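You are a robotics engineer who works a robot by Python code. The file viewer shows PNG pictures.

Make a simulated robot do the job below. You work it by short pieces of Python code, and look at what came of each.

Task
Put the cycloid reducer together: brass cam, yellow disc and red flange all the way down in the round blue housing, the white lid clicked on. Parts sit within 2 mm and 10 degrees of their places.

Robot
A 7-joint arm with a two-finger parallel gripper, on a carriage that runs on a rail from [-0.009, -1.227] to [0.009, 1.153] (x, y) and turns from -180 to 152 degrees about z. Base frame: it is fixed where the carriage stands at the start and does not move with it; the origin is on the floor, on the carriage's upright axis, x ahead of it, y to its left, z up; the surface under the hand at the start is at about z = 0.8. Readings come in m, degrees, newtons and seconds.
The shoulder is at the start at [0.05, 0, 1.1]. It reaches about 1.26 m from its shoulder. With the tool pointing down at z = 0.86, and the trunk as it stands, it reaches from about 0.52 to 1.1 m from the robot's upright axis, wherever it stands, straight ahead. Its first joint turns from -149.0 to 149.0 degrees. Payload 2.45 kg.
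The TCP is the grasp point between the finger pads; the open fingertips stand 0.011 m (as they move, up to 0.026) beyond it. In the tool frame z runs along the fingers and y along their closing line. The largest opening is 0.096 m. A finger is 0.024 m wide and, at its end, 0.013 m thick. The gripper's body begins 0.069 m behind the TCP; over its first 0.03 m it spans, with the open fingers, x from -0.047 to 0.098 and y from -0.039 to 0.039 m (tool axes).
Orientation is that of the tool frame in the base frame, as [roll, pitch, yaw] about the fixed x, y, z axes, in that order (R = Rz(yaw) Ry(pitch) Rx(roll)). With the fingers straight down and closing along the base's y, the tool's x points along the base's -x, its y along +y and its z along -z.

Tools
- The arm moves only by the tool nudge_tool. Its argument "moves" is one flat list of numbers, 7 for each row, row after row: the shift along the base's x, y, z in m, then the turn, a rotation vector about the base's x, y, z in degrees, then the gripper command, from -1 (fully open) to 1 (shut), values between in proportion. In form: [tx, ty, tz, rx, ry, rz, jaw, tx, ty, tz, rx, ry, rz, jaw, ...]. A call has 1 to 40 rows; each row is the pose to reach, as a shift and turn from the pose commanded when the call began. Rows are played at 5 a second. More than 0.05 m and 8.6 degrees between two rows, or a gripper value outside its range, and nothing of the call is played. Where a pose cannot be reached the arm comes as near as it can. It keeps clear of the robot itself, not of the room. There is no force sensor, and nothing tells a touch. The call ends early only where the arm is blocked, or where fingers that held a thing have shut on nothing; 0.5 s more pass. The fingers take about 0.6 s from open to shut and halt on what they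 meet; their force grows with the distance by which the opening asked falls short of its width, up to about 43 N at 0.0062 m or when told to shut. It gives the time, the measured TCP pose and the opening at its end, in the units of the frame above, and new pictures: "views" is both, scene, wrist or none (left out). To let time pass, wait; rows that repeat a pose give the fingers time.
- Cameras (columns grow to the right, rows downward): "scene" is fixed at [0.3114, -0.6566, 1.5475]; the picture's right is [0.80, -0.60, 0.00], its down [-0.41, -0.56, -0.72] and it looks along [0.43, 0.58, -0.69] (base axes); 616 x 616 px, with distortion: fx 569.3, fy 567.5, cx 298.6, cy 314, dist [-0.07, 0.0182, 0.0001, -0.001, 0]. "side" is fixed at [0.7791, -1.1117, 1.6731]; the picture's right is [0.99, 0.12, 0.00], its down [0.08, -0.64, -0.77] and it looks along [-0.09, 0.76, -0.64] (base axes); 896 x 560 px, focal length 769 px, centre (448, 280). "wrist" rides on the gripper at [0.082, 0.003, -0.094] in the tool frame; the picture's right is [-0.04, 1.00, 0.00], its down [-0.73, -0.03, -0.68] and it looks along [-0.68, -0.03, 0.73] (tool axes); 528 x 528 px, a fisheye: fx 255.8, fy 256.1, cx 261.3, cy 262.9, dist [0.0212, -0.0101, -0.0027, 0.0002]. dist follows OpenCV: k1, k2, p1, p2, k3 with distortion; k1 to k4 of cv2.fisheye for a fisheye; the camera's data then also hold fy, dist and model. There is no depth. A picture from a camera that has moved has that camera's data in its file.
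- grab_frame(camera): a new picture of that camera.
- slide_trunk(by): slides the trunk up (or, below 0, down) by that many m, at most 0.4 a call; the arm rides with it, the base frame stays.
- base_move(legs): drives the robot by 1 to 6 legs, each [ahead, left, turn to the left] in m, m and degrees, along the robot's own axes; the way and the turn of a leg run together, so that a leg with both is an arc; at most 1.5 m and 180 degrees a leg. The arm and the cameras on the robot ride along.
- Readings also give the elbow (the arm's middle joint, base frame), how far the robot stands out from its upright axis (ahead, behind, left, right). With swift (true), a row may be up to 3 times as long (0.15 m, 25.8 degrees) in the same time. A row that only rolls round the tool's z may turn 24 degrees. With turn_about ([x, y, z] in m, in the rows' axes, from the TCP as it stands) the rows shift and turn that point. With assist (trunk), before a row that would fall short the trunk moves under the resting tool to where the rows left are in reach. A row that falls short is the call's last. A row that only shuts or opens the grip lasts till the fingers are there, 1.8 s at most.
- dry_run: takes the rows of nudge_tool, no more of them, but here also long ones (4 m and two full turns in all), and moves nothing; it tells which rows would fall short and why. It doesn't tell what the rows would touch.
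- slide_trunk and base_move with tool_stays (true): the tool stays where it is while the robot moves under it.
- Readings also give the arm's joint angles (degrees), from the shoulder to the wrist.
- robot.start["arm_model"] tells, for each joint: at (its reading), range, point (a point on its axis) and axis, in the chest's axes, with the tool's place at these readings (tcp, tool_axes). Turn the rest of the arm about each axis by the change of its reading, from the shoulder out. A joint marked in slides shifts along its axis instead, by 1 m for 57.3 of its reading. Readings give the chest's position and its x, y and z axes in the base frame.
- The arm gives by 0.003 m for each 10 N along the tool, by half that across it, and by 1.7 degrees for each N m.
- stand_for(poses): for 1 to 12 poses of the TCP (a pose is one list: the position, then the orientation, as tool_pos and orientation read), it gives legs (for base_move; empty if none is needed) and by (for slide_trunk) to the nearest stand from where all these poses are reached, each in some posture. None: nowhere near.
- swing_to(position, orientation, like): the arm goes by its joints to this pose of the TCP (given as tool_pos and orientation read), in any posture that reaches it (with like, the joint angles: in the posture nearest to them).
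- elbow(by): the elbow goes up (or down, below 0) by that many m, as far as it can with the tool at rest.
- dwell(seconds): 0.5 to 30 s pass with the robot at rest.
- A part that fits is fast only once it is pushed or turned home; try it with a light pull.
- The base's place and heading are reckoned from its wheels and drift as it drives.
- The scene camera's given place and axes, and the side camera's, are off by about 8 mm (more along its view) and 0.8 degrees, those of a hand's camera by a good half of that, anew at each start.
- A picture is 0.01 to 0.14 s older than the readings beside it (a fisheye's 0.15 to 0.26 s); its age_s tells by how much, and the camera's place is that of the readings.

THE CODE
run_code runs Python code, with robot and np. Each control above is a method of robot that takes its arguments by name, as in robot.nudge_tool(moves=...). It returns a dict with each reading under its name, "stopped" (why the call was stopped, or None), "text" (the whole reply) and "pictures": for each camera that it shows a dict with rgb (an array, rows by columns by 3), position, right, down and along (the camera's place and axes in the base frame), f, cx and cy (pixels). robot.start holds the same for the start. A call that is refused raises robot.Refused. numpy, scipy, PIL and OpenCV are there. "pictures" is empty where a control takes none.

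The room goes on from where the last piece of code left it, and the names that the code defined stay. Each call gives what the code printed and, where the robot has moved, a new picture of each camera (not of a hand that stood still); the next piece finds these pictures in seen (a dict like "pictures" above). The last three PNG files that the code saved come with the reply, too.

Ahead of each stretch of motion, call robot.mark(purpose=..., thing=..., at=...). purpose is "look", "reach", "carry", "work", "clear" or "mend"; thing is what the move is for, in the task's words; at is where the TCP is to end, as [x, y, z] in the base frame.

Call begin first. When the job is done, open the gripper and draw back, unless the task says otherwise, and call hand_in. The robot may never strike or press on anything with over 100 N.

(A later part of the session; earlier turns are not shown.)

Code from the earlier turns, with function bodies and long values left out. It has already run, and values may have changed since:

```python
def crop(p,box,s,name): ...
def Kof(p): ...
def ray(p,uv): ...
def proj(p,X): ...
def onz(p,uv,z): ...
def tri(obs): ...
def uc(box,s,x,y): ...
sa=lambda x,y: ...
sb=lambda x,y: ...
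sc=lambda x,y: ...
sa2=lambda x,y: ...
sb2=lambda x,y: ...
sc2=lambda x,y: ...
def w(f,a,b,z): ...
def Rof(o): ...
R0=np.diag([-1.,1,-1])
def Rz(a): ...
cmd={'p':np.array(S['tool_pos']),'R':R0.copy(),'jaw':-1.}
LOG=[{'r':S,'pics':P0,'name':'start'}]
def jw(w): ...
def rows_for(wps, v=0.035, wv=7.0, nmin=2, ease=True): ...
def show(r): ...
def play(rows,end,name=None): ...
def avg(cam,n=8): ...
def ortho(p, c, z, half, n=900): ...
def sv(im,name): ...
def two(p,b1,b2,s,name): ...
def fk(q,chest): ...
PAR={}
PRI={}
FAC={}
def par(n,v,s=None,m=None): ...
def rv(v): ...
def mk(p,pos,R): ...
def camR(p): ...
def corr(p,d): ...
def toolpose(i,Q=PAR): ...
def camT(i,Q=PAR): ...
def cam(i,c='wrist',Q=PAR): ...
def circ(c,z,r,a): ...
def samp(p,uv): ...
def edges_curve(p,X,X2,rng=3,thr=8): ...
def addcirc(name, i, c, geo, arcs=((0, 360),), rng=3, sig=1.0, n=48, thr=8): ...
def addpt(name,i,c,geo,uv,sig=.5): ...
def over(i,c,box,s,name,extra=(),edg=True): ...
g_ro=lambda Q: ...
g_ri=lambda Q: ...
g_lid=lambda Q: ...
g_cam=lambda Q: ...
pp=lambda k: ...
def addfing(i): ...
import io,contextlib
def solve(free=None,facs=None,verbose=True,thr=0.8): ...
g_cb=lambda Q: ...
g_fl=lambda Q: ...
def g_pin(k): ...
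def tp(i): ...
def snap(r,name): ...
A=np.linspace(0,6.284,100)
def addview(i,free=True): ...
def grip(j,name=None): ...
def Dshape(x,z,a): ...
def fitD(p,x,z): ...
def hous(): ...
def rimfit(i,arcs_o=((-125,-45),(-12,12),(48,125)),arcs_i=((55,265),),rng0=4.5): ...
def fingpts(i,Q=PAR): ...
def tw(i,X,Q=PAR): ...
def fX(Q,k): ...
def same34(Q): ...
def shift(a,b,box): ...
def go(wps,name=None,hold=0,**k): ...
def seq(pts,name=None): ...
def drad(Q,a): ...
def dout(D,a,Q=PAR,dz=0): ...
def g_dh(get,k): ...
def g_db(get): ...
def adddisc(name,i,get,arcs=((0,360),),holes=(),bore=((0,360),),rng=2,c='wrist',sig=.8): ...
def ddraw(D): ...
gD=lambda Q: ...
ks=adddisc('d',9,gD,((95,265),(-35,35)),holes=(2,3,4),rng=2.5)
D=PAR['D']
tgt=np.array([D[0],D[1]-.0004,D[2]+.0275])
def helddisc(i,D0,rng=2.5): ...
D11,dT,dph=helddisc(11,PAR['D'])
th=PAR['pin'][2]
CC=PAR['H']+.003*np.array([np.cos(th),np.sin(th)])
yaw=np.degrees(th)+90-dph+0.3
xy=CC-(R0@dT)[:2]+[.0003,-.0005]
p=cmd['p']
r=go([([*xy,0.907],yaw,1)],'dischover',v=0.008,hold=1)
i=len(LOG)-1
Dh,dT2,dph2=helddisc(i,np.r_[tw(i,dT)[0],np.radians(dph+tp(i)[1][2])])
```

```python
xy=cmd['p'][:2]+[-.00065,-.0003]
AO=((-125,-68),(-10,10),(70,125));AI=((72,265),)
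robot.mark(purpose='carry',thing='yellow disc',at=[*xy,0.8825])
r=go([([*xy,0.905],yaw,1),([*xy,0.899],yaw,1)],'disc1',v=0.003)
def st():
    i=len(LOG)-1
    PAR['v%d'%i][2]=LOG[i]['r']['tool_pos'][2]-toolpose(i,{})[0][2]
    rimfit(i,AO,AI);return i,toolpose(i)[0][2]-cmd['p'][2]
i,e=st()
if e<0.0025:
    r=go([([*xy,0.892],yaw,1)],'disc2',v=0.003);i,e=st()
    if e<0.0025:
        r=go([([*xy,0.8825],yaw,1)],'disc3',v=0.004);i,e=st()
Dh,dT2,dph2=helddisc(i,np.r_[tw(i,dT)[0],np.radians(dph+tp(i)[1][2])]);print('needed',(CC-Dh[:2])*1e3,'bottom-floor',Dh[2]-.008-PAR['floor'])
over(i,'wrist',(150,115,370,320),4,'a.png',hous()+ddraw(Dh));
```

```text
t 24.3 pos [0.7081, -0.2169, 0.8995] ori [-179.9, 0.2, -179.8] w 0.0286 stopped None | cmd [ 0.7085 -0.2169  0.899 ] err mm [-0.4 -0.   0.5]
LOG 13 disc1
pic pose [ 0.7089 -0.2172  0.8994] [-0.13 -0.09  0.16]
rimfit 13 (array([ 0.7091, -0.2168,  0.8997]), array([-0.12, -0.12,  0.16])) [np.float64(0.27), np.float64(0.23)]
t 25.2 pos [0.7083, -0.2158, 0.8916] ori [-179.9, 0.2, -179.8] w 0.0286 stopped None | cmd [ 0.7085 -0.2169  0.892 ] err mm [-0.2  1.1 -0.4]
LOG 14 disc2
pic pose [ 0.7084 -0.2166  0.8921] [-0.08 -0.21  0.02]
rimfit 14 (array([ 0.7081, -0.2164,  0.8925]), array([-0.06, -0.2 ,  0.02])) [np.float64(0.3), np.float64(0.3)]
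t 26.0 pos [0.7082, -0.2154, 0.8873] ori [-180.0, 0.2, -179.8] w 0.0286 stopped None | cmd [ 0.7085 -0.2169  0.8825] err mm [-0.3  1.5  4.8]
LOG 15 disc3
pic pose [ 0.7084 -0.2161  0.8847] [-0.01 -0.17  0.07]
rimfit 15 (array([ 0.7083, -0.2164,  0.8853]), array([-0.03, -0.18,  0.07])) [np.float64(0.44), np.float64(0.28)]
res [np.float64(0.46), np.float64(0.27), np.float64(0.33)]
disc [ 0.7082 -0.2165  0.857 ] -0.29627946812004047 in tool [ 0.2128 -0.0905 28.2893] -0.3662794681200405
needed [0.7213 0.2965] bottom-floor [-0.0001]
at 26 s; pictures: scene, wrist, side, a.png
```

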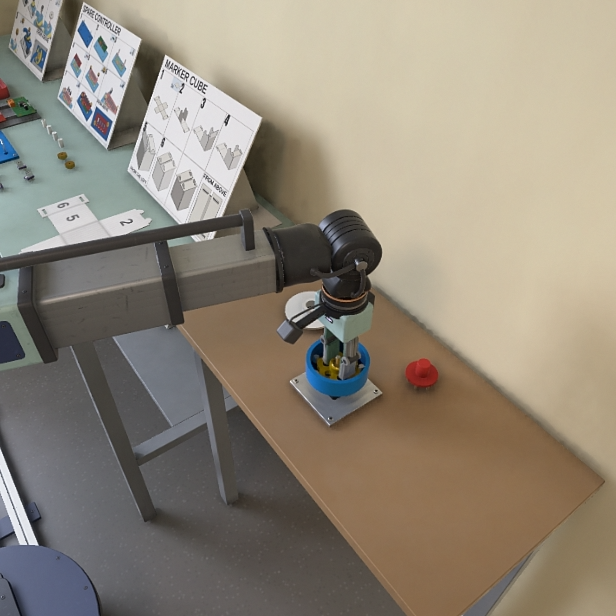

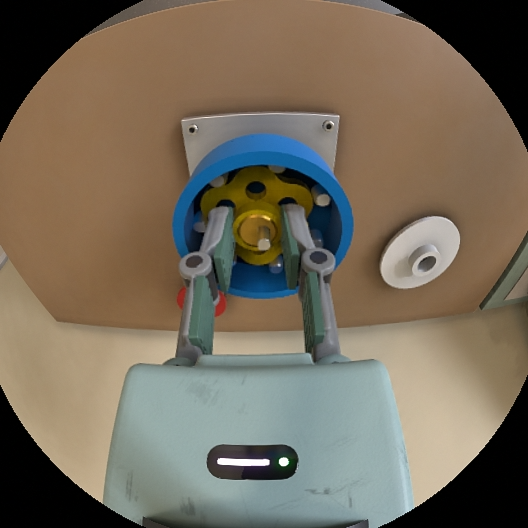

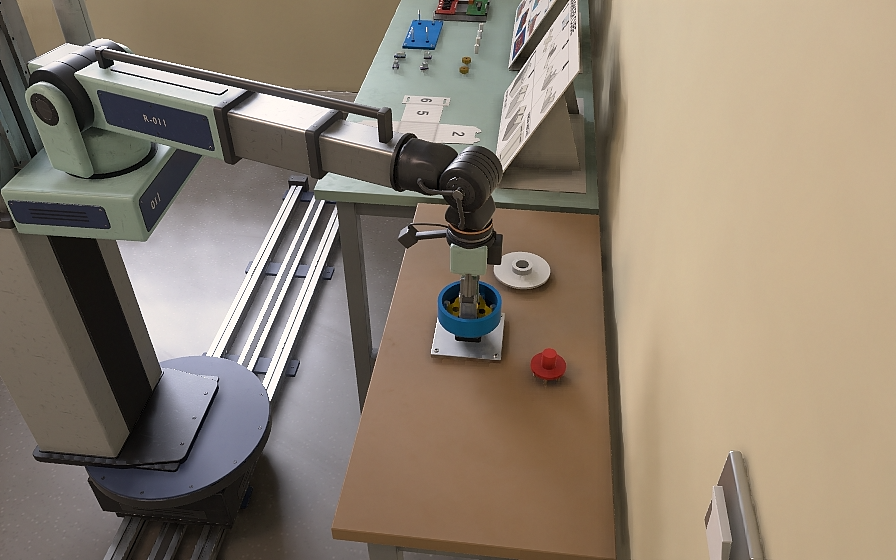

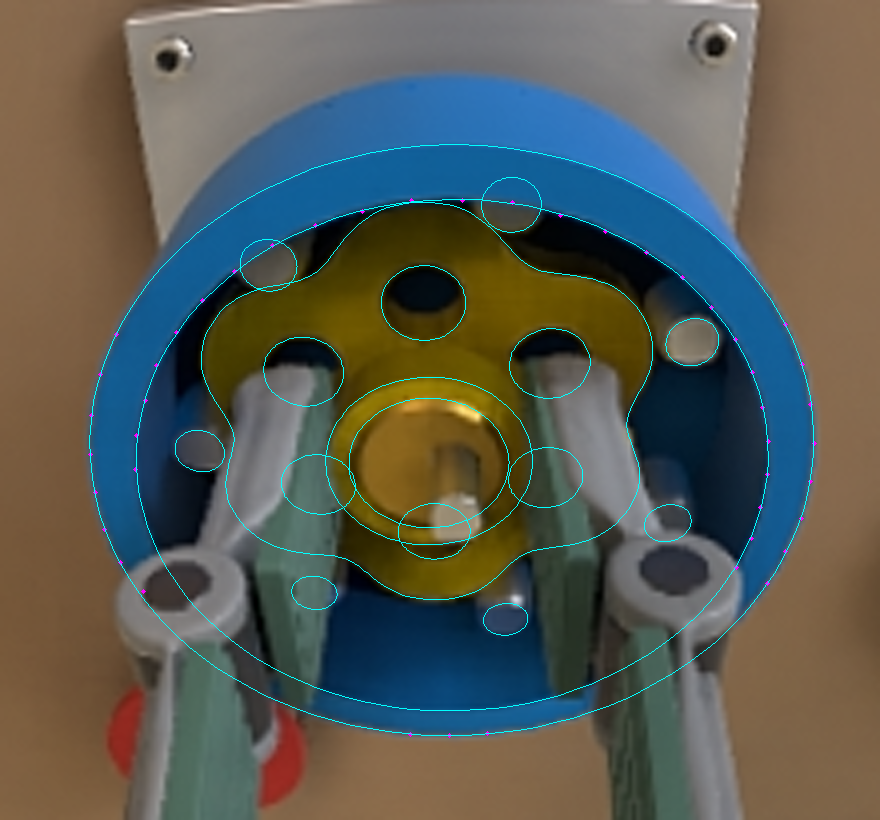

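```python
for k in list(FAC):
    if k[-7:] in('wrist12','wrist13','wrist14','wrist15'): PRI['v'+k[-2:]]=(np.r_[PRI['v'+k[-2:]][0][:2],PAR['v'+k[-2:]][2],0,0,0],np.array([.0007,.0007,.002]+[.002]*3))
LOG[15]['pics']['scene']=avg('scene');LOG[15]['pics']['side']=avg('side')
print(shift(LOG[2]['pics']['scene'],LOG[15]['pics']['scene'],(402,360,442,396)),shift(LOG[5]['pics']['side'],LOG[15]['pics']['side'],(525,343,572,390)))
Ft,e=tri([(cam(2),uc((385,180),10,576,720)),(cam(3),uc((415,205),10,677,788)),(cam(2,'scene'),uc((390,345),12,410,218))]);print(Ft,e)
par('F',Ft[:2],.05);par('fg',[Ft[2],.0102,Ft[2]-.024,.026],.05)
g_ft=lambda Q:(*Q['F'],*Q['fg'][:2]);g_fp=lambda Q:(*Q['F'],*Q['fg'][2:4])
for rng in(3,1.5):
    for i in(2,3):
        addcirc('ft',i,'wrist',g_ft,((-30,130),),rng=rng,n=24);addcirc('fp',i,'wrist',g_fp,((-35,15),(95,135)),rng=rng)
    addcirc('ft',15,'scene',g_ft,((-10,90),),rng=1.5,n=24);addcirc('fp',15,'scene',g_fp,((-55,0),(70,125)),rng=1.5)
    addcirc('ft',15,'side',g_ft,((30,150),),rng=1.5,n=24);addcirc('fp',15,'side',g_fp,((0,55),(120,175)),rng=1.5)
    ks=[k for k in FAC if k[:3] in('ft_','fp_')];solve(['F','fg'],ks)
def fdraw(F,ph,dz=0,zb=None):
    zt,rt,zp,rp=PAR['fg'];zb=0.7966 if zb is None else zb
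    o=[circ(F,zt+dz,rt,A),circ(F,zp+dz,rp,A),circ(F,zp+dz,rt,A),circ(F,zp+dz-.004,rp,A)]
    for k in range(6):
        c=circ(F,zb+dz,.02045,np.array([np.radians(ph+60*k)]))[0];o+=[circ(c,zb+dz,.0025,A),np.array([c,[c[0],c[1],zp+dz-.004]])]
    return o
for uv in[(393,145),(193,322)]:
    e=onz(cam(3),uc((415,205),10,*uv),.7975)[0,:2]-PAR['F'];print(np.hypot(*e),np.degrees(np.arctan2(e[1],e[0])))
over(3,'wrist',(415,205,505,305),9,'a.png',fdraw(PAR['F'],3))
sv(np.hstack([over(15,'scene',(397,350,447,400),14,None,fdraw(PAR['F'],3),False),over(15,'side',(523,342,573,392),14,None,fdraw(PAR['F'],3),False)]),'b.png')
sv(np.hstack([over(15,'scene',(397,350,447,400),14,None,(),False),over(15,'side',(523,342,573,392),14,None,(),False)]),'c.png')
```

```text
std 0.6945009514745567 [0. 0. 0.]
std 0.6851675695435522 [0. 0. 0.]
[0.08 0.27] [ 0.02 -0.01]
[ 0.8406 -0.2828  0.8391] [array([ 7.2, -2.3]), array([-5.1,  0.3]), array([1.7, 0.2])]
F [ 837.09 -282.91] +- [1.77 0.87]
fg [839.43  12.44 818.27  26.44] +- [1.71 2.31 1.31 1.09]
big res {'ft_wrist2': 1.81, 'fp_wrist2': 2.22, 'ft_wrist3': 1.47}
few ft 2 wrist
few fp 2 wrist
few ft 3 wrist
F [ 836.57 -282.94] +- [0.44 0.58]
fg [839.88  12.5  818.13  26.91] +- [1.58 1.58 0.69 0.46]
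big res {'ft_wrist2': 1.92, 'fp_wrist2': 2.31, 'ft_wrist3': 1.33}
0.021106318609167982 -158.62898452761763
0.020546123444936094 -99.88564386849576
at 26 s; pictures: a.png, b.png, c.png
```

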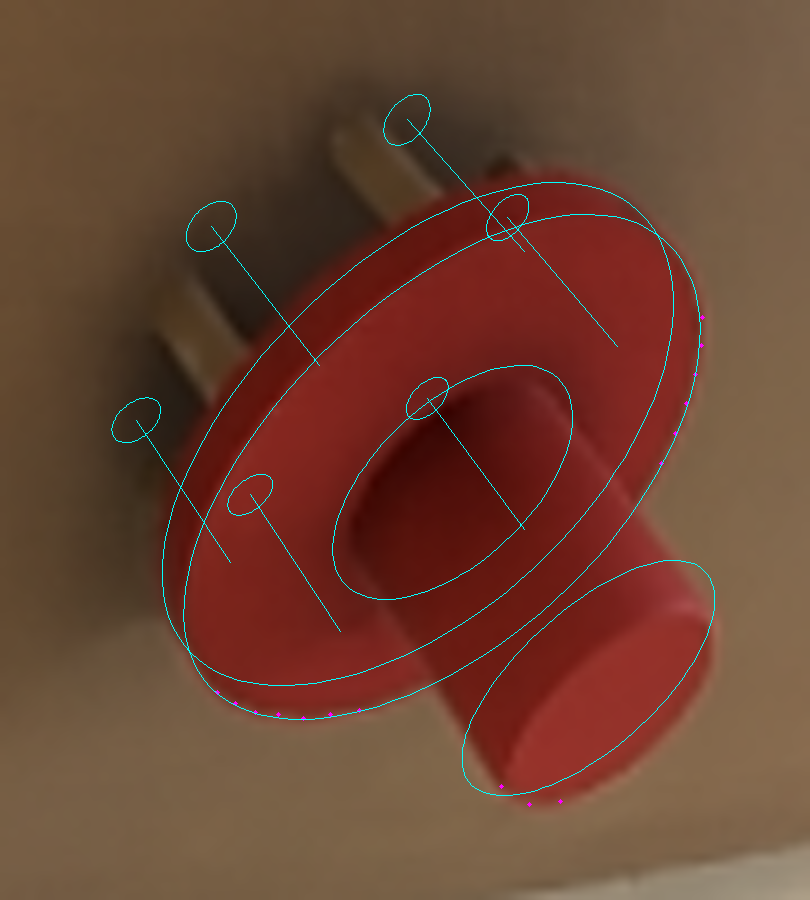

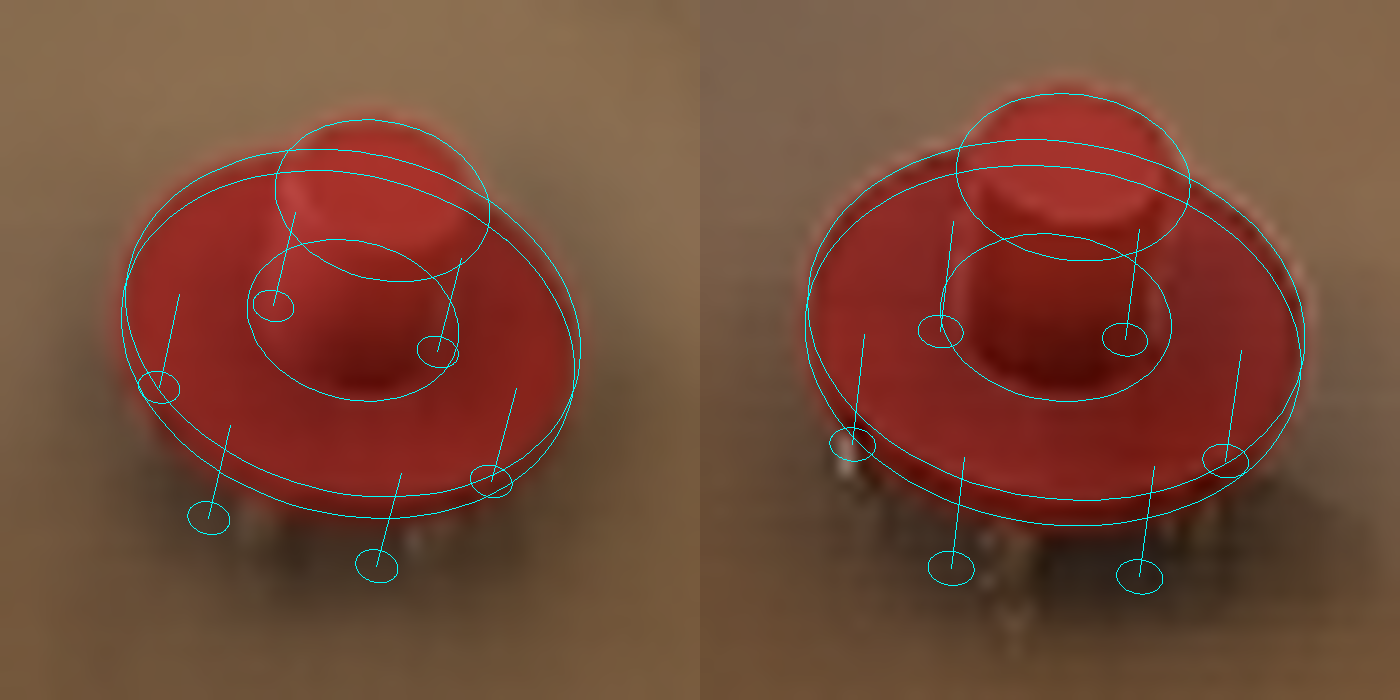

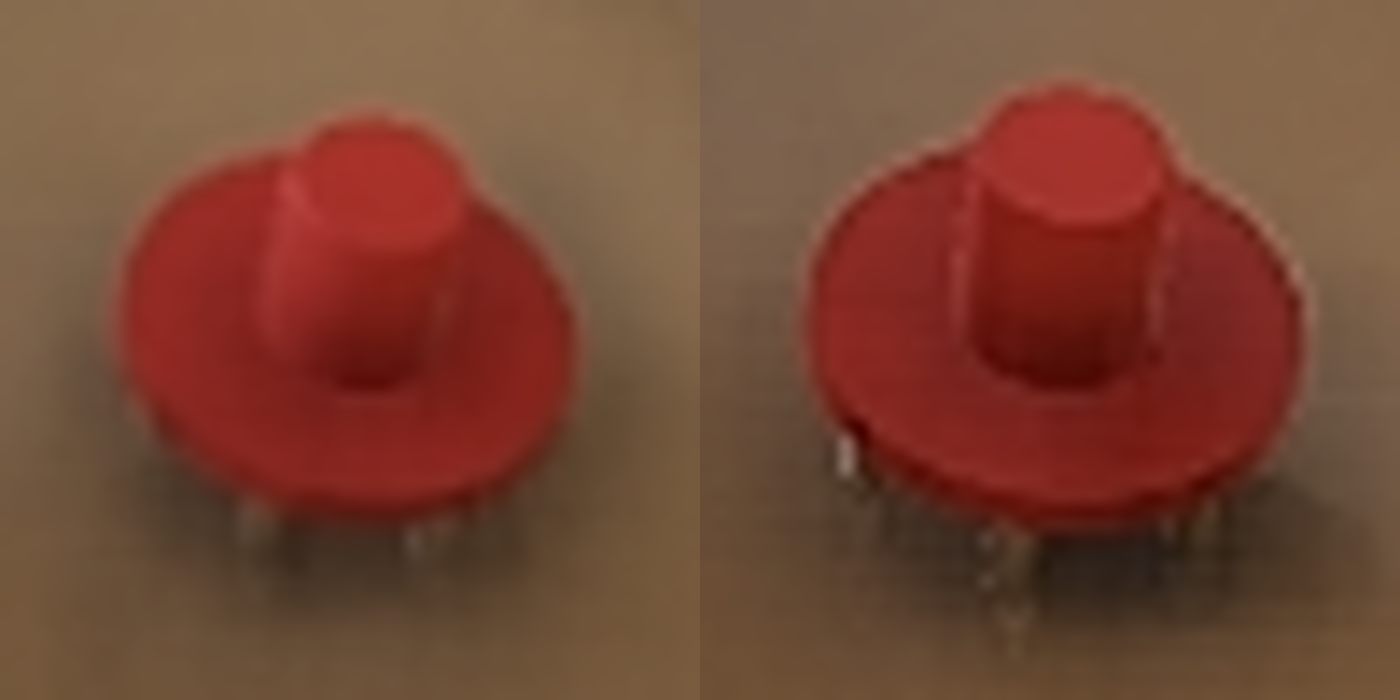

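```python
for k in('ft_wrist2','fp_wrist2'): FAC.pop(k,None)
par('F',[.8363,-.283],.05);par('fg',[.843,.0102,.8185,.0268],.05)
for rng in(2.5,1.5):
    addcirc('ft',3,'wrist',g_ft,((-30,130),),rng=rng,n=24);addcirc('fp',3,'wrist',g_fp,((-35,15),(95,135)),rng=rng)
    addcirc('ft',15,'scene',g_ft,((-10,90),),rng=1.5,n=24);addcirc('fp',15,'scene',g_fp,((-55,0),(70,125)),rng=1.5)
    addcirc('ft',15,'side',g_ft,((30,150),),rng=1.5,n=24);addcirc('fp',15,'side',g_fp,((0,55),(120,175)),rng=1.5)
    gc=lambda Q:np.r_[Q['F'],Q['fg'][0]]
    addpt('ft_c',3,'wrist',gc,uc((415,205),10,677,788));addpt('ft_c',15,'side',gc,uc((523,342),14,372,155));addpt('ft_c',15,'scene',gc,uc((397,350),14,382,183))
    ks=[k for k in FAC if k[:3] in('ft_','fp_')];solve(['F','fg'],ks)
for uv in[(393,145),(193,322)]:
    e=onz(cam(3),uc((415,205),10,*uv),.7975)[0,:2]-PAR['F'];print(np.hypot(*e),np.degrees(np.arctan2(e[1],e[0])))
over(3,'wrist',(415,205,505,305),9,'a.png',fdraw(PAR['F'],20.5))
sv(np.hstack([over(15,'scene',(397,350,447,400),14,None,fdraw(PAR['F'],20.5),False),over(15,'side',(523,342,573,392),14,None,fdraw(PAR['F'],20.5),False)]),'b.png')
print('wall foot',onz(cam(3),[[130,321],[400,314],[500,299]],.7966))
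```

```text
F [ 836.47 -282.83] +- [0.34 0.46]
fg [842.78  10.34 818.11  26.85] +- [0.4  0.46 0.67 0.45]
big res {}
F [ 836.5  -282.78] +- [0.34 0.46]
fg [842.75  10.33 818.06  26.86] +- [0.4  0.45 0.67 0.45]
big res {}
0.0210972242777929 -158.15038773879724
0.020691909807162477 -99.60918144264608
wall foot [[ 0.9246 -0.56    0.7966]
 [ 0.928  -0.2966  0.7966]
 [ 0.9288 -0.1355  0.7966]]
at 26 s; pictures: a.png, b.png
```

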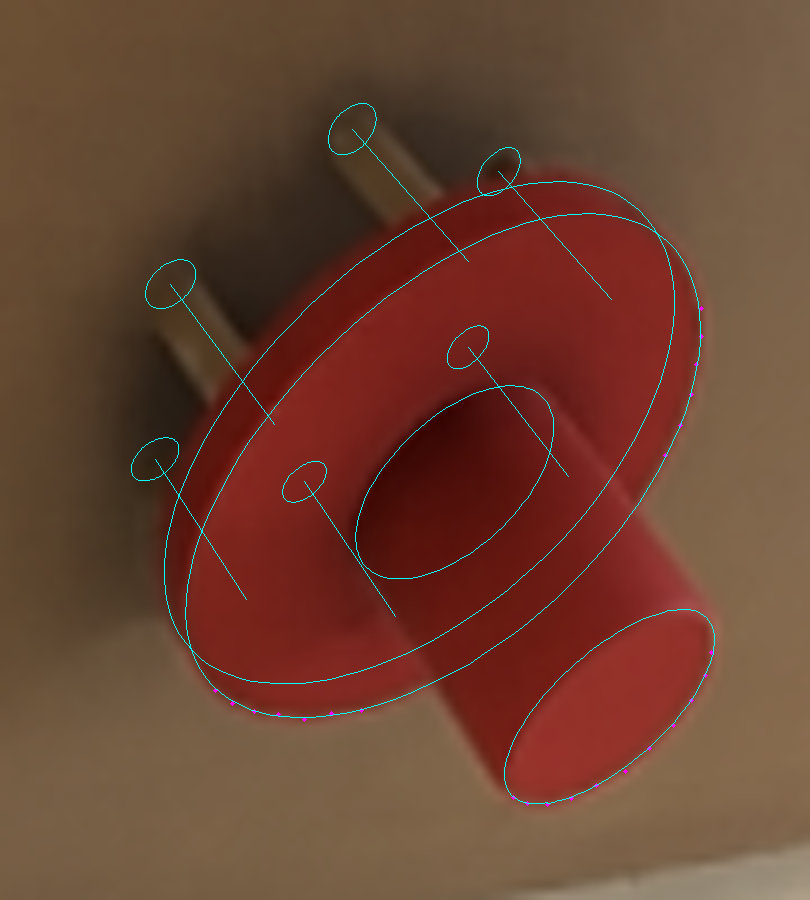

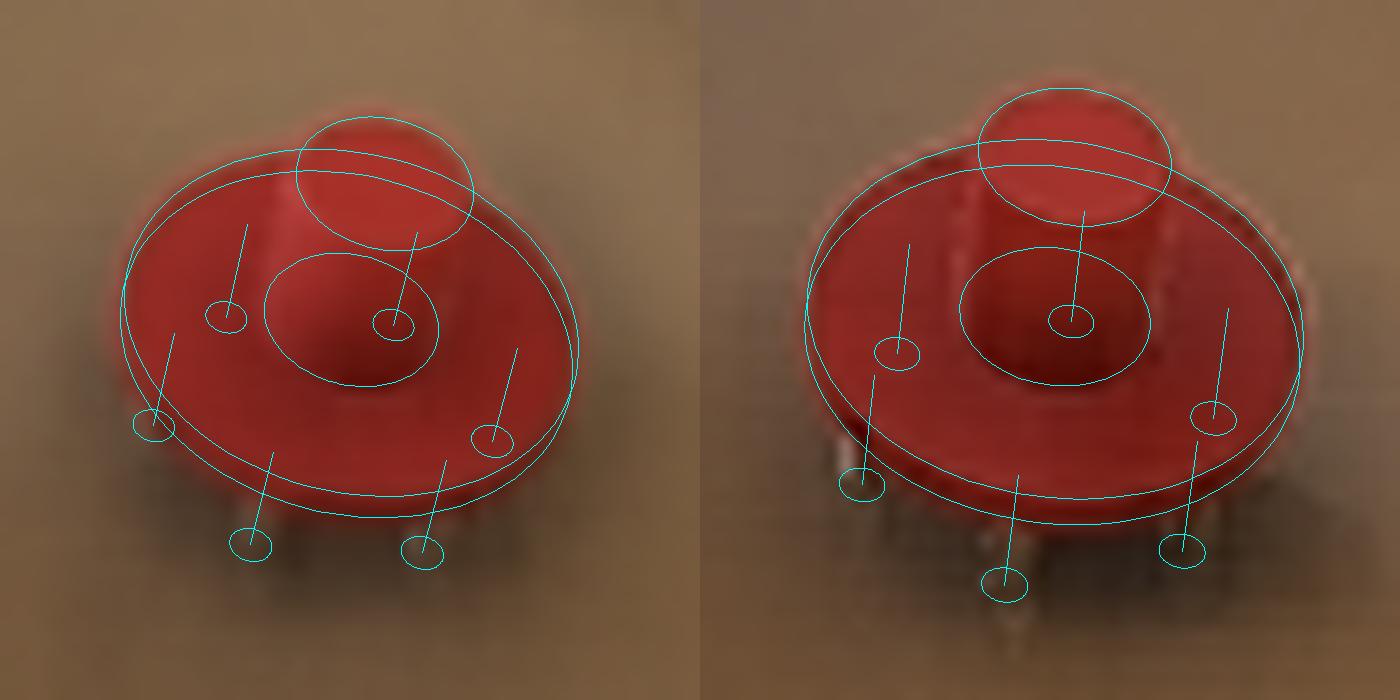

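```python
xy=cmd['p'][:2].copy();F=PAR['F'].copy()
robot.mark(purpose='clear',thing='yellow disc',at=[*xy,0.885])
r=seq([([*xy,0.8848],yaw,jw(0.0335))])
if r['grip_width']>0.031:
    robot.mark(purpose='reach',thing='red flange',at=[F[0],F[1]-.0005,0.882])
    r=go([([*xy,0.918],yaw,jw(0.0335)),([0.73,-0.228,0.930],4,jw(0.035)),([0.81,-0.27,0.918],18,jw(0.04)),([F[0],F[1]-.0005,0.897],21.8,jw(0.04)),([F[0],F[1]-.0005,0.882],21.8,jw(0.04))],'overflange',v=0.026)
    i=len(LOG)-1
    over(i,'wrist',(195,140,325,270),7,'a.png',fdraw(F,21.5));
    crop(LOG[i]['pics']['scene'],(295,325,385,405),10,'b.png')
```

```text
t 26.9 pos [0.7089, -0.2151, 0.8856] ori [179.9, 0.1, -180.0] w 0.0335 stopped None | cmd [ 0.7085 -0.2169  0.8848] err mm [0.4 1.8 0.8]
t 29.5 pos [0.8358, -0.2811, 0.8816] ori [179.9, 0.1, -158.4] w 0.0406 stopped None | cmd [ 0.8365 -0.2833  0.882 ] err mm [-0.7  2.2 -0.4]
LOG 16 overflange
pic pose [ 0.8364 -0.2829  0.8816] [ 0.12 -0.01 21.65]
at 30 s; pictures: scene, wrist, side, a.png, b.png
```

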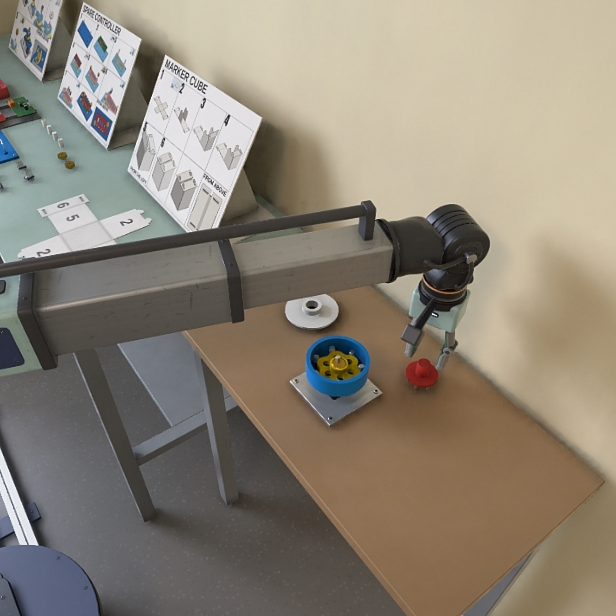

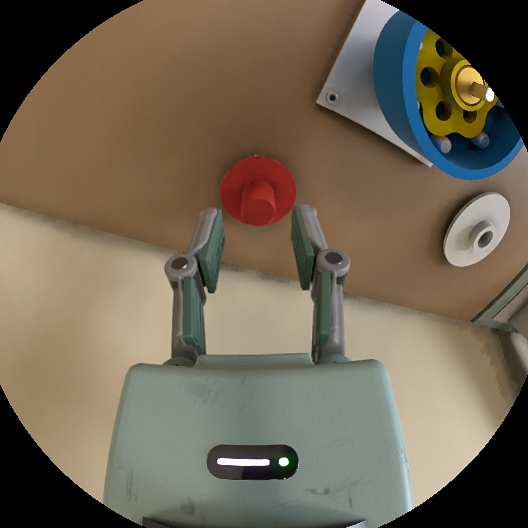

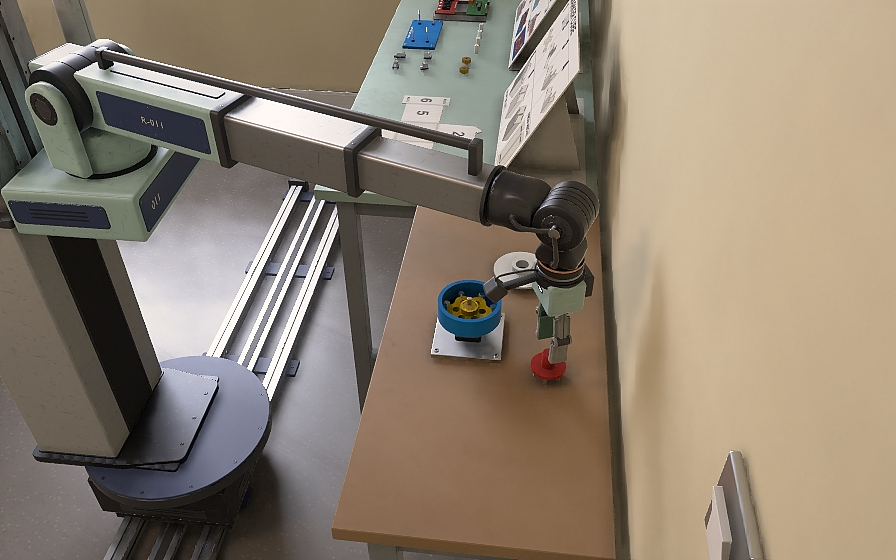

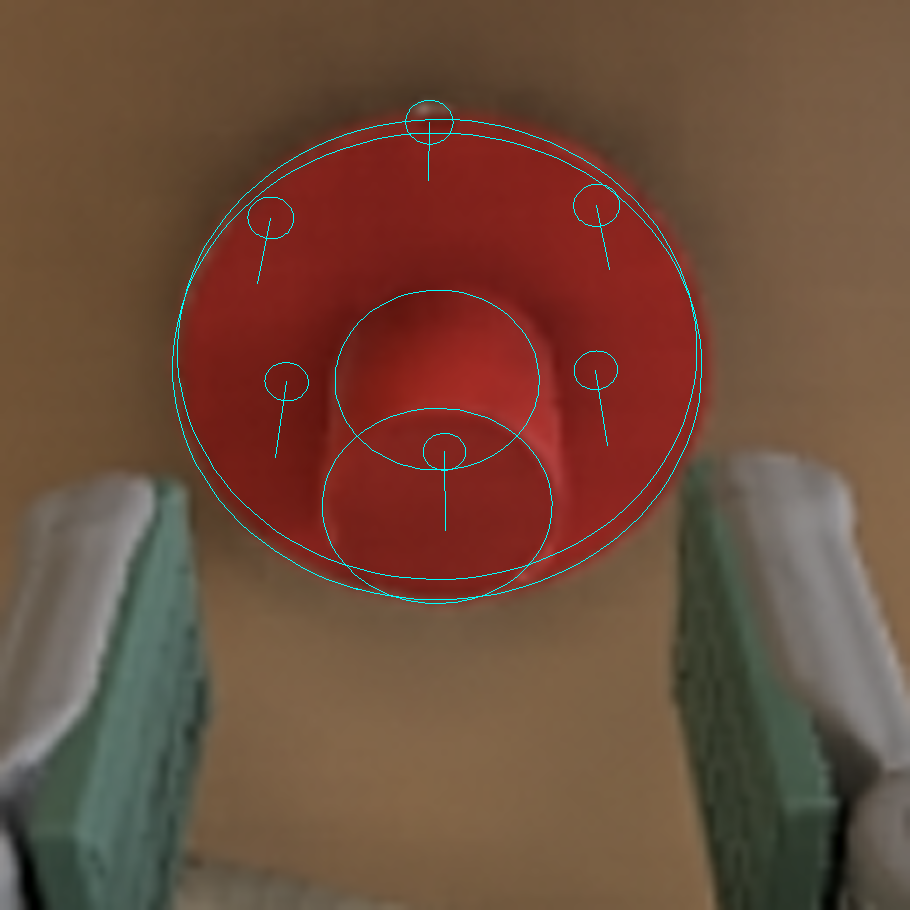

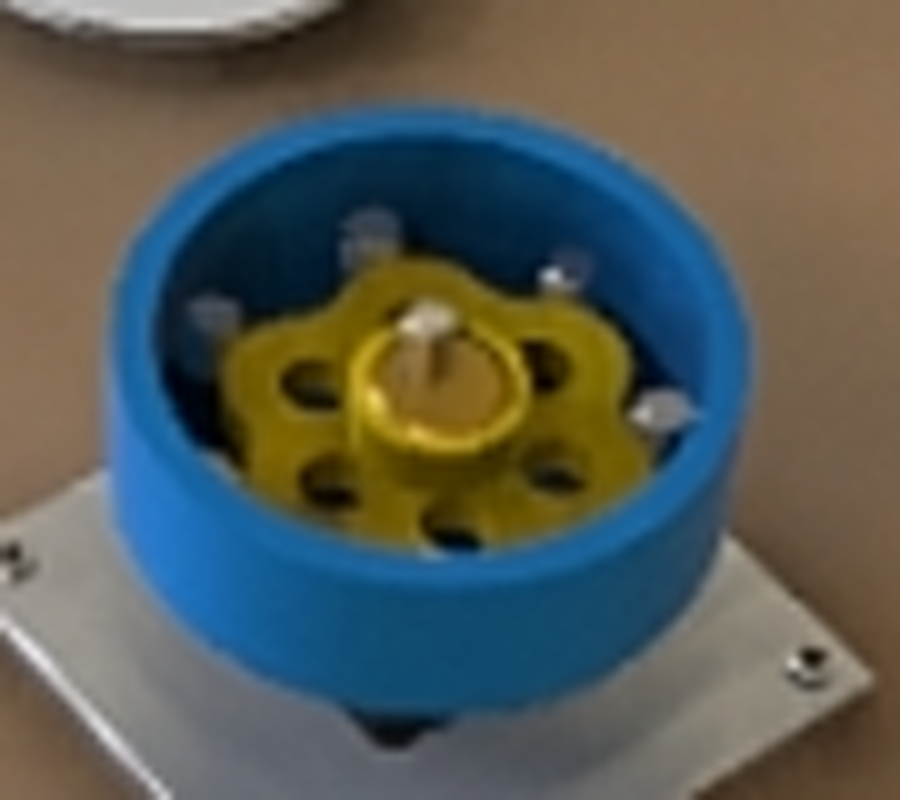

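```python
tgt=np.array([F[0]-.0002,F[1]-.0002,0.8483])
robot.mark(purpose='reach',thing='red flange',at=list(tgt))
rows,end=rows_for([(tgt,21.8,jw(0.034))],v=0.012)
rows=np.vstack([rows,np.r_[rows[-1,:6],jw(0.034)],np.r_[rows[-1,:6],1]])
r=play(rows,(end[0],end[1],1.),'flangegrip')
i=len(LOG)-1
over(i,'wrist',(195,150,325,280),7,'a.png',fdraw(F,21.5));
crop(cam(i),(205,160,310,230),10,'b.png')
crop(cam(i),(310,0,528,300),3,'c.png')
```

```text
t 31.5 pos [0.8372, -0.2815, 0.8482] ori [179.9, 0.1, -158.4] w 0.0222 stopped None | cmd [ 0.8363 -0.283   0.8483] err mm [ 0.9  1.5 -0.1]
LOG 17 flangegrip
pic pose [ 0.8368 -0.2824  0.8484] [ 0.02 -0.01 21.72]
at 32 s; pictures: scene, wrist, side, a.png, b.png, c.png
```

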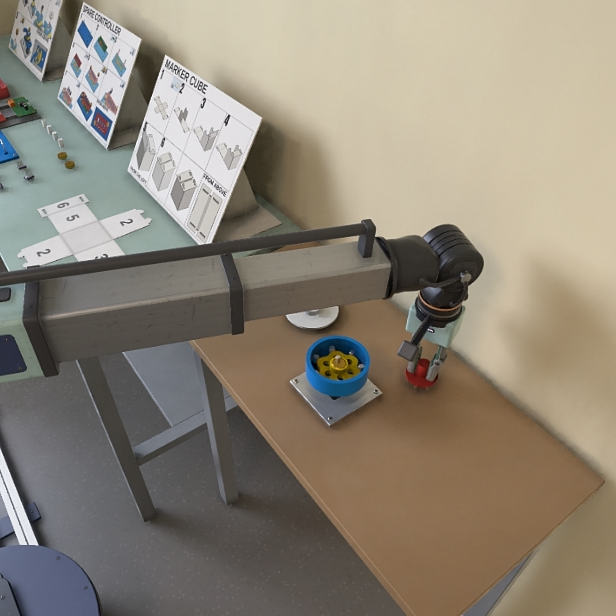

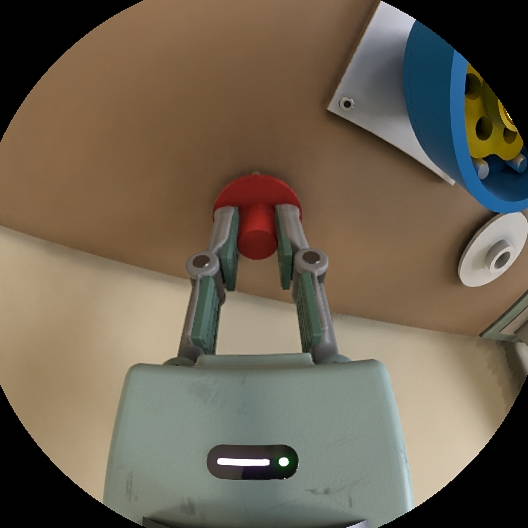

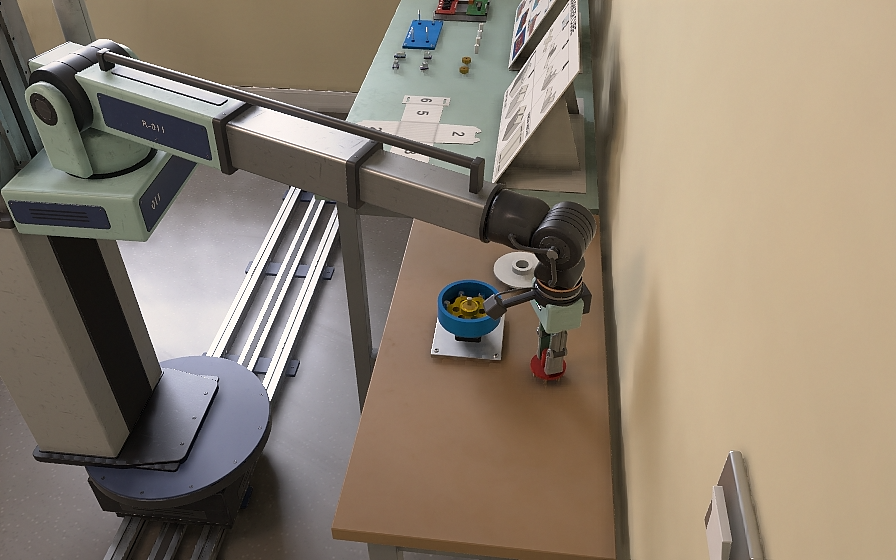

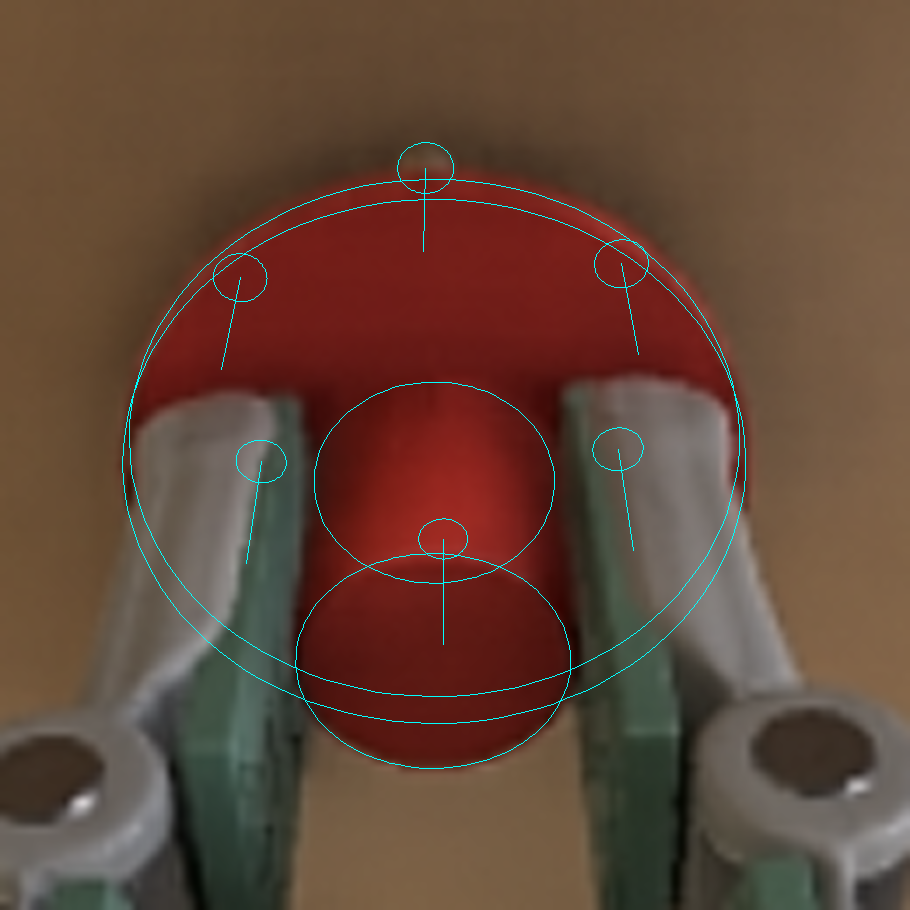

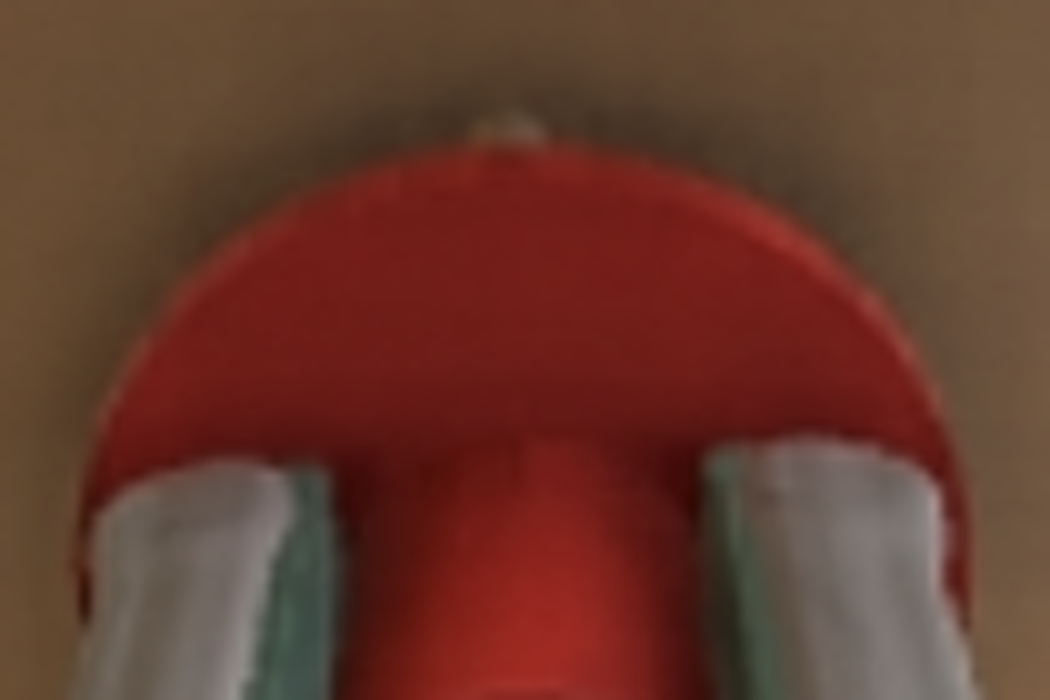

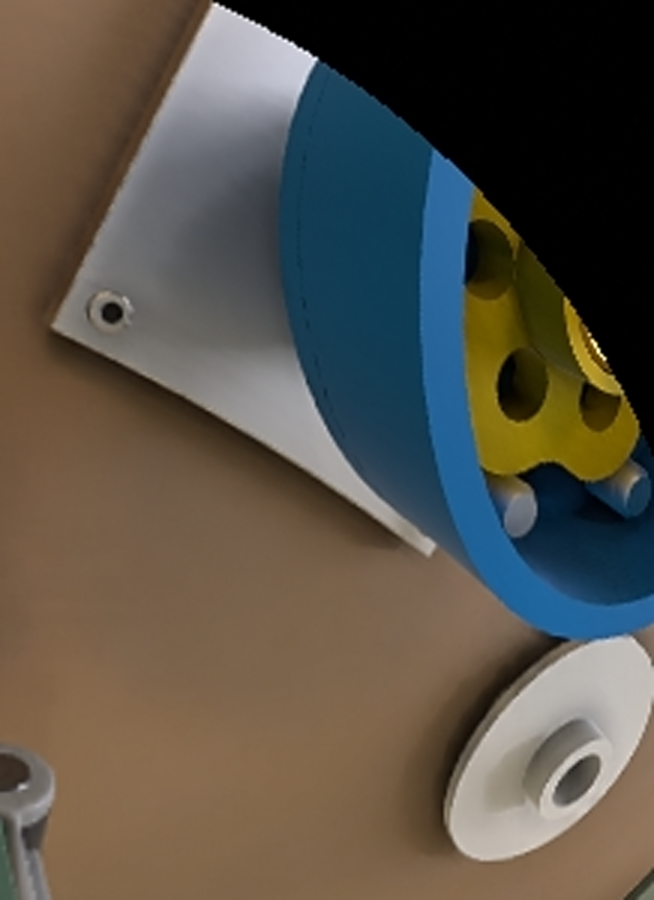

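```python
par('DH',[*CC,PAR['floor'][0]+.008,np.radians(-.4)],[.003,.003,.003,.05]);gDH=lambda Q:Q['DH']
PRI['v16']=(PRI['v16'][0],np.array([.001]*3+[.0025]*3))
addpt('p_c3',17,'wrist',pp('c3'),uc((310,0),3,50,326));addpt('p_c4',17,'wrist',pp('c4'),uc((310,0),3,431,558))
addcirc('ro',16,'wrist',g_ro,((20,70),),rng=3);addcirc('ri',16,'wrist',g_ri,((-90,-25),),rng=3);addcirc('lid',16,'wrist',g_lid,((-10,140),),rng=3)
addcirc('ro',17,'wrist',g_ro,((-80,30),),rng=3);addcirc('ri',17,'wrist',g_ri,((-70,-20),),rng=3);addcirc('lid',17,'wrist',g_lid,((-10,120),),rng=3)
adddisc('dH',16,gDH,((-20,10),(25,55)),holes=(0,5),bore=None,rng=2.5)
adddisc('dH',16,gDH,((25,55),(75,105),(125,160)),holes=(2,3),bore=None,rng=1.5,c='scene')
par('fth',[.005],.001)
g_fb=lambda Q:(*Q['F'],Q['fg'][2]-Q['fth'][0],Q['fg'][3])
addcirc('fb',3,'wrist',g_fb,((170,300),),rng=2);addcirc('fb',16,'wrist',g_fb,((130,270),),rng=2.5);addcirc('fp',16,'wrist',g_fp,((-75,-5),(50,115)),rng=2.5)
par('F17',PAR['F'],.001)
addcirc('fb',17,'wrist',lambda Q:(*Q['F17'],*g_fb(Q)[2:]),((125,192),(212,280)),rng=2);addcirc('ft',17,'wrist',lambda Q:(*Q['F17'],*Q['fg'][:2]),((-30,75),),rng=2,n=24)
solve(verbose=['wrist','H','rim','floor','DH','F','F17','fg','fth','lid','v16','v17'])
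t,R=toolpose(17);fT=R.T@(np.r_[PAR['F17'],g_fb(PAR)[2]]-t);print('plate bottom in tool',fT*1e3,'disc phase',np.degrees(PAR['DH'][3]),tp(17))
over(16,'wrist',(360,0,528,190),5,'a.png',ddraw(PAR['DH']));
```

```text
wrist [  0.96   1.91  -5.57   1.98 -11.13  -4.41] +- [0.19 0.51 0.77 1.45 1.41 0.99]
H [ 708.86 -213.31] +- [0.4  0.21]
rim [875.05  49.8   43.32] +- [0.85 0.1  0.08]
lid [787.39 -43.86 807.36  50.07] +- [0.58 0.47 0.98 0.21]
floor [849.43] +- [1.16]
F [ 836.41 -282.62] +- [0.5  0.45]
fg [842.73  10.36 818.06  26.82] +- [0.96 0.38 1.01 0.18]
v16 [-0.18  0.58  0.45 -0.98 -0.24  0.05] +- [0.35 0.43 0.49 1.58 2.14 1.82]
v17 [-0.42 -0.22 -0.71 -0.12 -0.74 -0.21] +- [0.28 0.34 0.36 1.29 1.61 1.51]
DH [ 708.79 -216.45  856.9    -5.64] +- [0.48 0.53 1.03 8.68]
fth [5.41] +- [0.52]
F17 [ 836.44 -282.76] +- [0.52 0.39]
big res {'p_c1_scene0': 0.88, 'p_c4_side0': 0.87, 'pin2_wrist1': 0.97, 'hole_scene4': 1.11}
plate bottom in tool [ 0.5529 -0.2005 35.454 ] disc phase -0.323253812893488 (array([ 0.8368, -0.2824,  0.8481]), array([ 0.  , -0.05, 21.71]))
at 32 s; pictures: a.png
```

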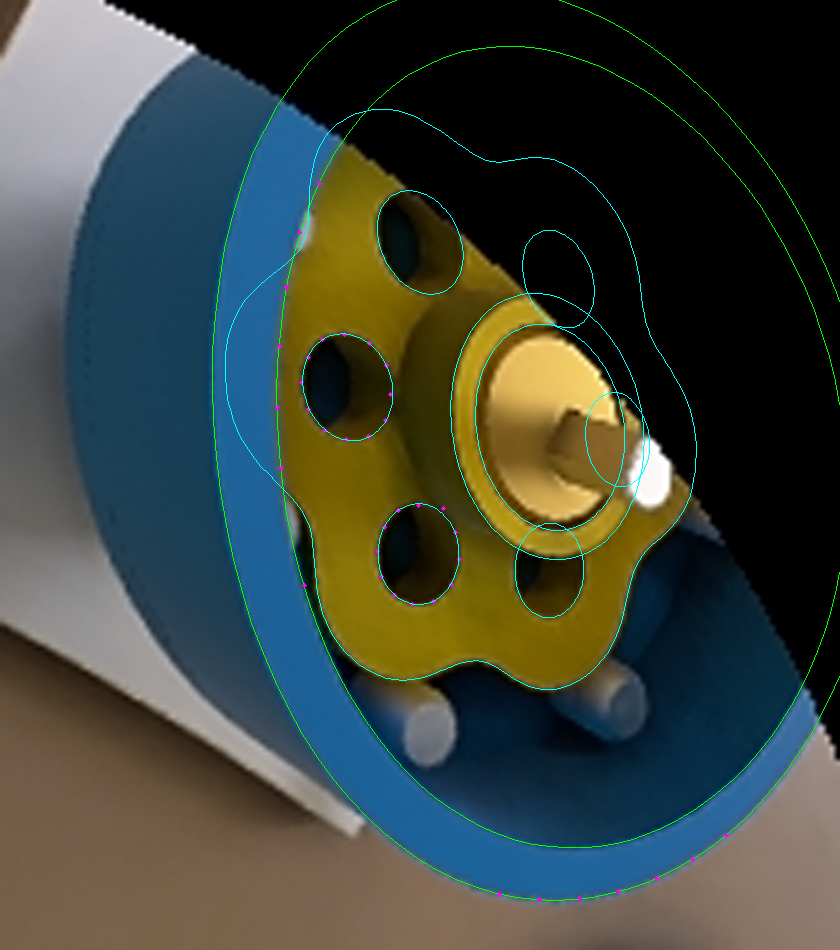

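```python
xy=np.array([0.7090,-0.2137]);yaw=0.0;p=cmd['p']
robot.mark(purpose='carry',thing='red flange',at=[*xy,0.923])
rows,end=rows_for([([p[0]-.002,p[1]+.001,0.89],20,1),([0.812,-0.27,0.937],14,1),([0.755,-0.24,0.955],5,1),([xy[0]+.004,xy[1]-.002,0.950],yaw,1),([*xy,0.940],yaw,1)],v=0.026)
ex=np.array([rows[-1]+[0,0,dz,0,0,0,0] for dz in(-.008,-.014,-.017,-.017)])
r=play(np.vstack([rows,ex]),(np.array([*xy,0.923]),end[1],1.),'flangehover')
def heldfl(i):
    par('Fh',tw(i,fT)[0,:2],.005);z=tw(i,fT)[0,2];dz=z-g_fb(PAR)[2]
    addcirc('hfb',i,'wrist',lambda Q:(*Q['Fh'],z,Q['fg'][3]),((105,170),(192,258)),rng=2);addcirc('hft',i,'wrist',lambda Q:(*Q['Fh'],Q['fg'][0]+dz,Q['fg'][1]),((-50,55),),rng=2,n=24)
    ks=[k for k in FAC if k[:2]=='hf'];solve(['Fh'],ks,False,.5)
    for k in ks: del FAC[k]
    Fh=PAR.pop('Fh');print('flange',Fh,'plate bottom',z,'vs in-hand',(Fh-tw(i,fT)[0,:2])*1e3,'needed',(PAR['H']-Fh)*1e3);return Fh,dz
i=len(LOG)-1
rimfit(i,((-125,-60),(62,125)),((65,265),));Fh,dz=heldfl(i)
over(i,'wrist',(170,110,350,280),5,'a.png',hous()+fdraw(Fh,-.2+tp(i)[1][2],dz));
sv(np.hstack([over(i,'scene',(312,328,367,383),12,None,fdraw(Fh,-.2,dz),False),over(i,'side',(443,272,498,327),12,None,fdraw(Fh,-.2,dz),False)]),'b.png')
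```

```text
t 35.1 pos [0.7102, -0.2144, 0.9229] ori [179.9, 0.0, 179.8] w 0.0222 stopped None | cmd [ 0.709  -0.2137  0.923 ] err mm [ 1.2 -0.7 -0.1]
LOG 18 flangehover
pic pose [ 0.7098 -0.2141  0.9229] [ 0.    0.   -0.21]
rimfit 18 (array([ 0.7098, -0.2134,  0.9222]), array([ 0.01,  0.  , -0.21])) [np.float64(0.25), np.float64(0.19)]
big res {}
flange [ 0.7091 -0.2134] plate bottom 0.8867063854643803 vs in-hand [-0.2154  0.267 ] needed [-0.2163  0.0405]
at 35 s; pictures: scene, wrist, side, a.png, b.png
```

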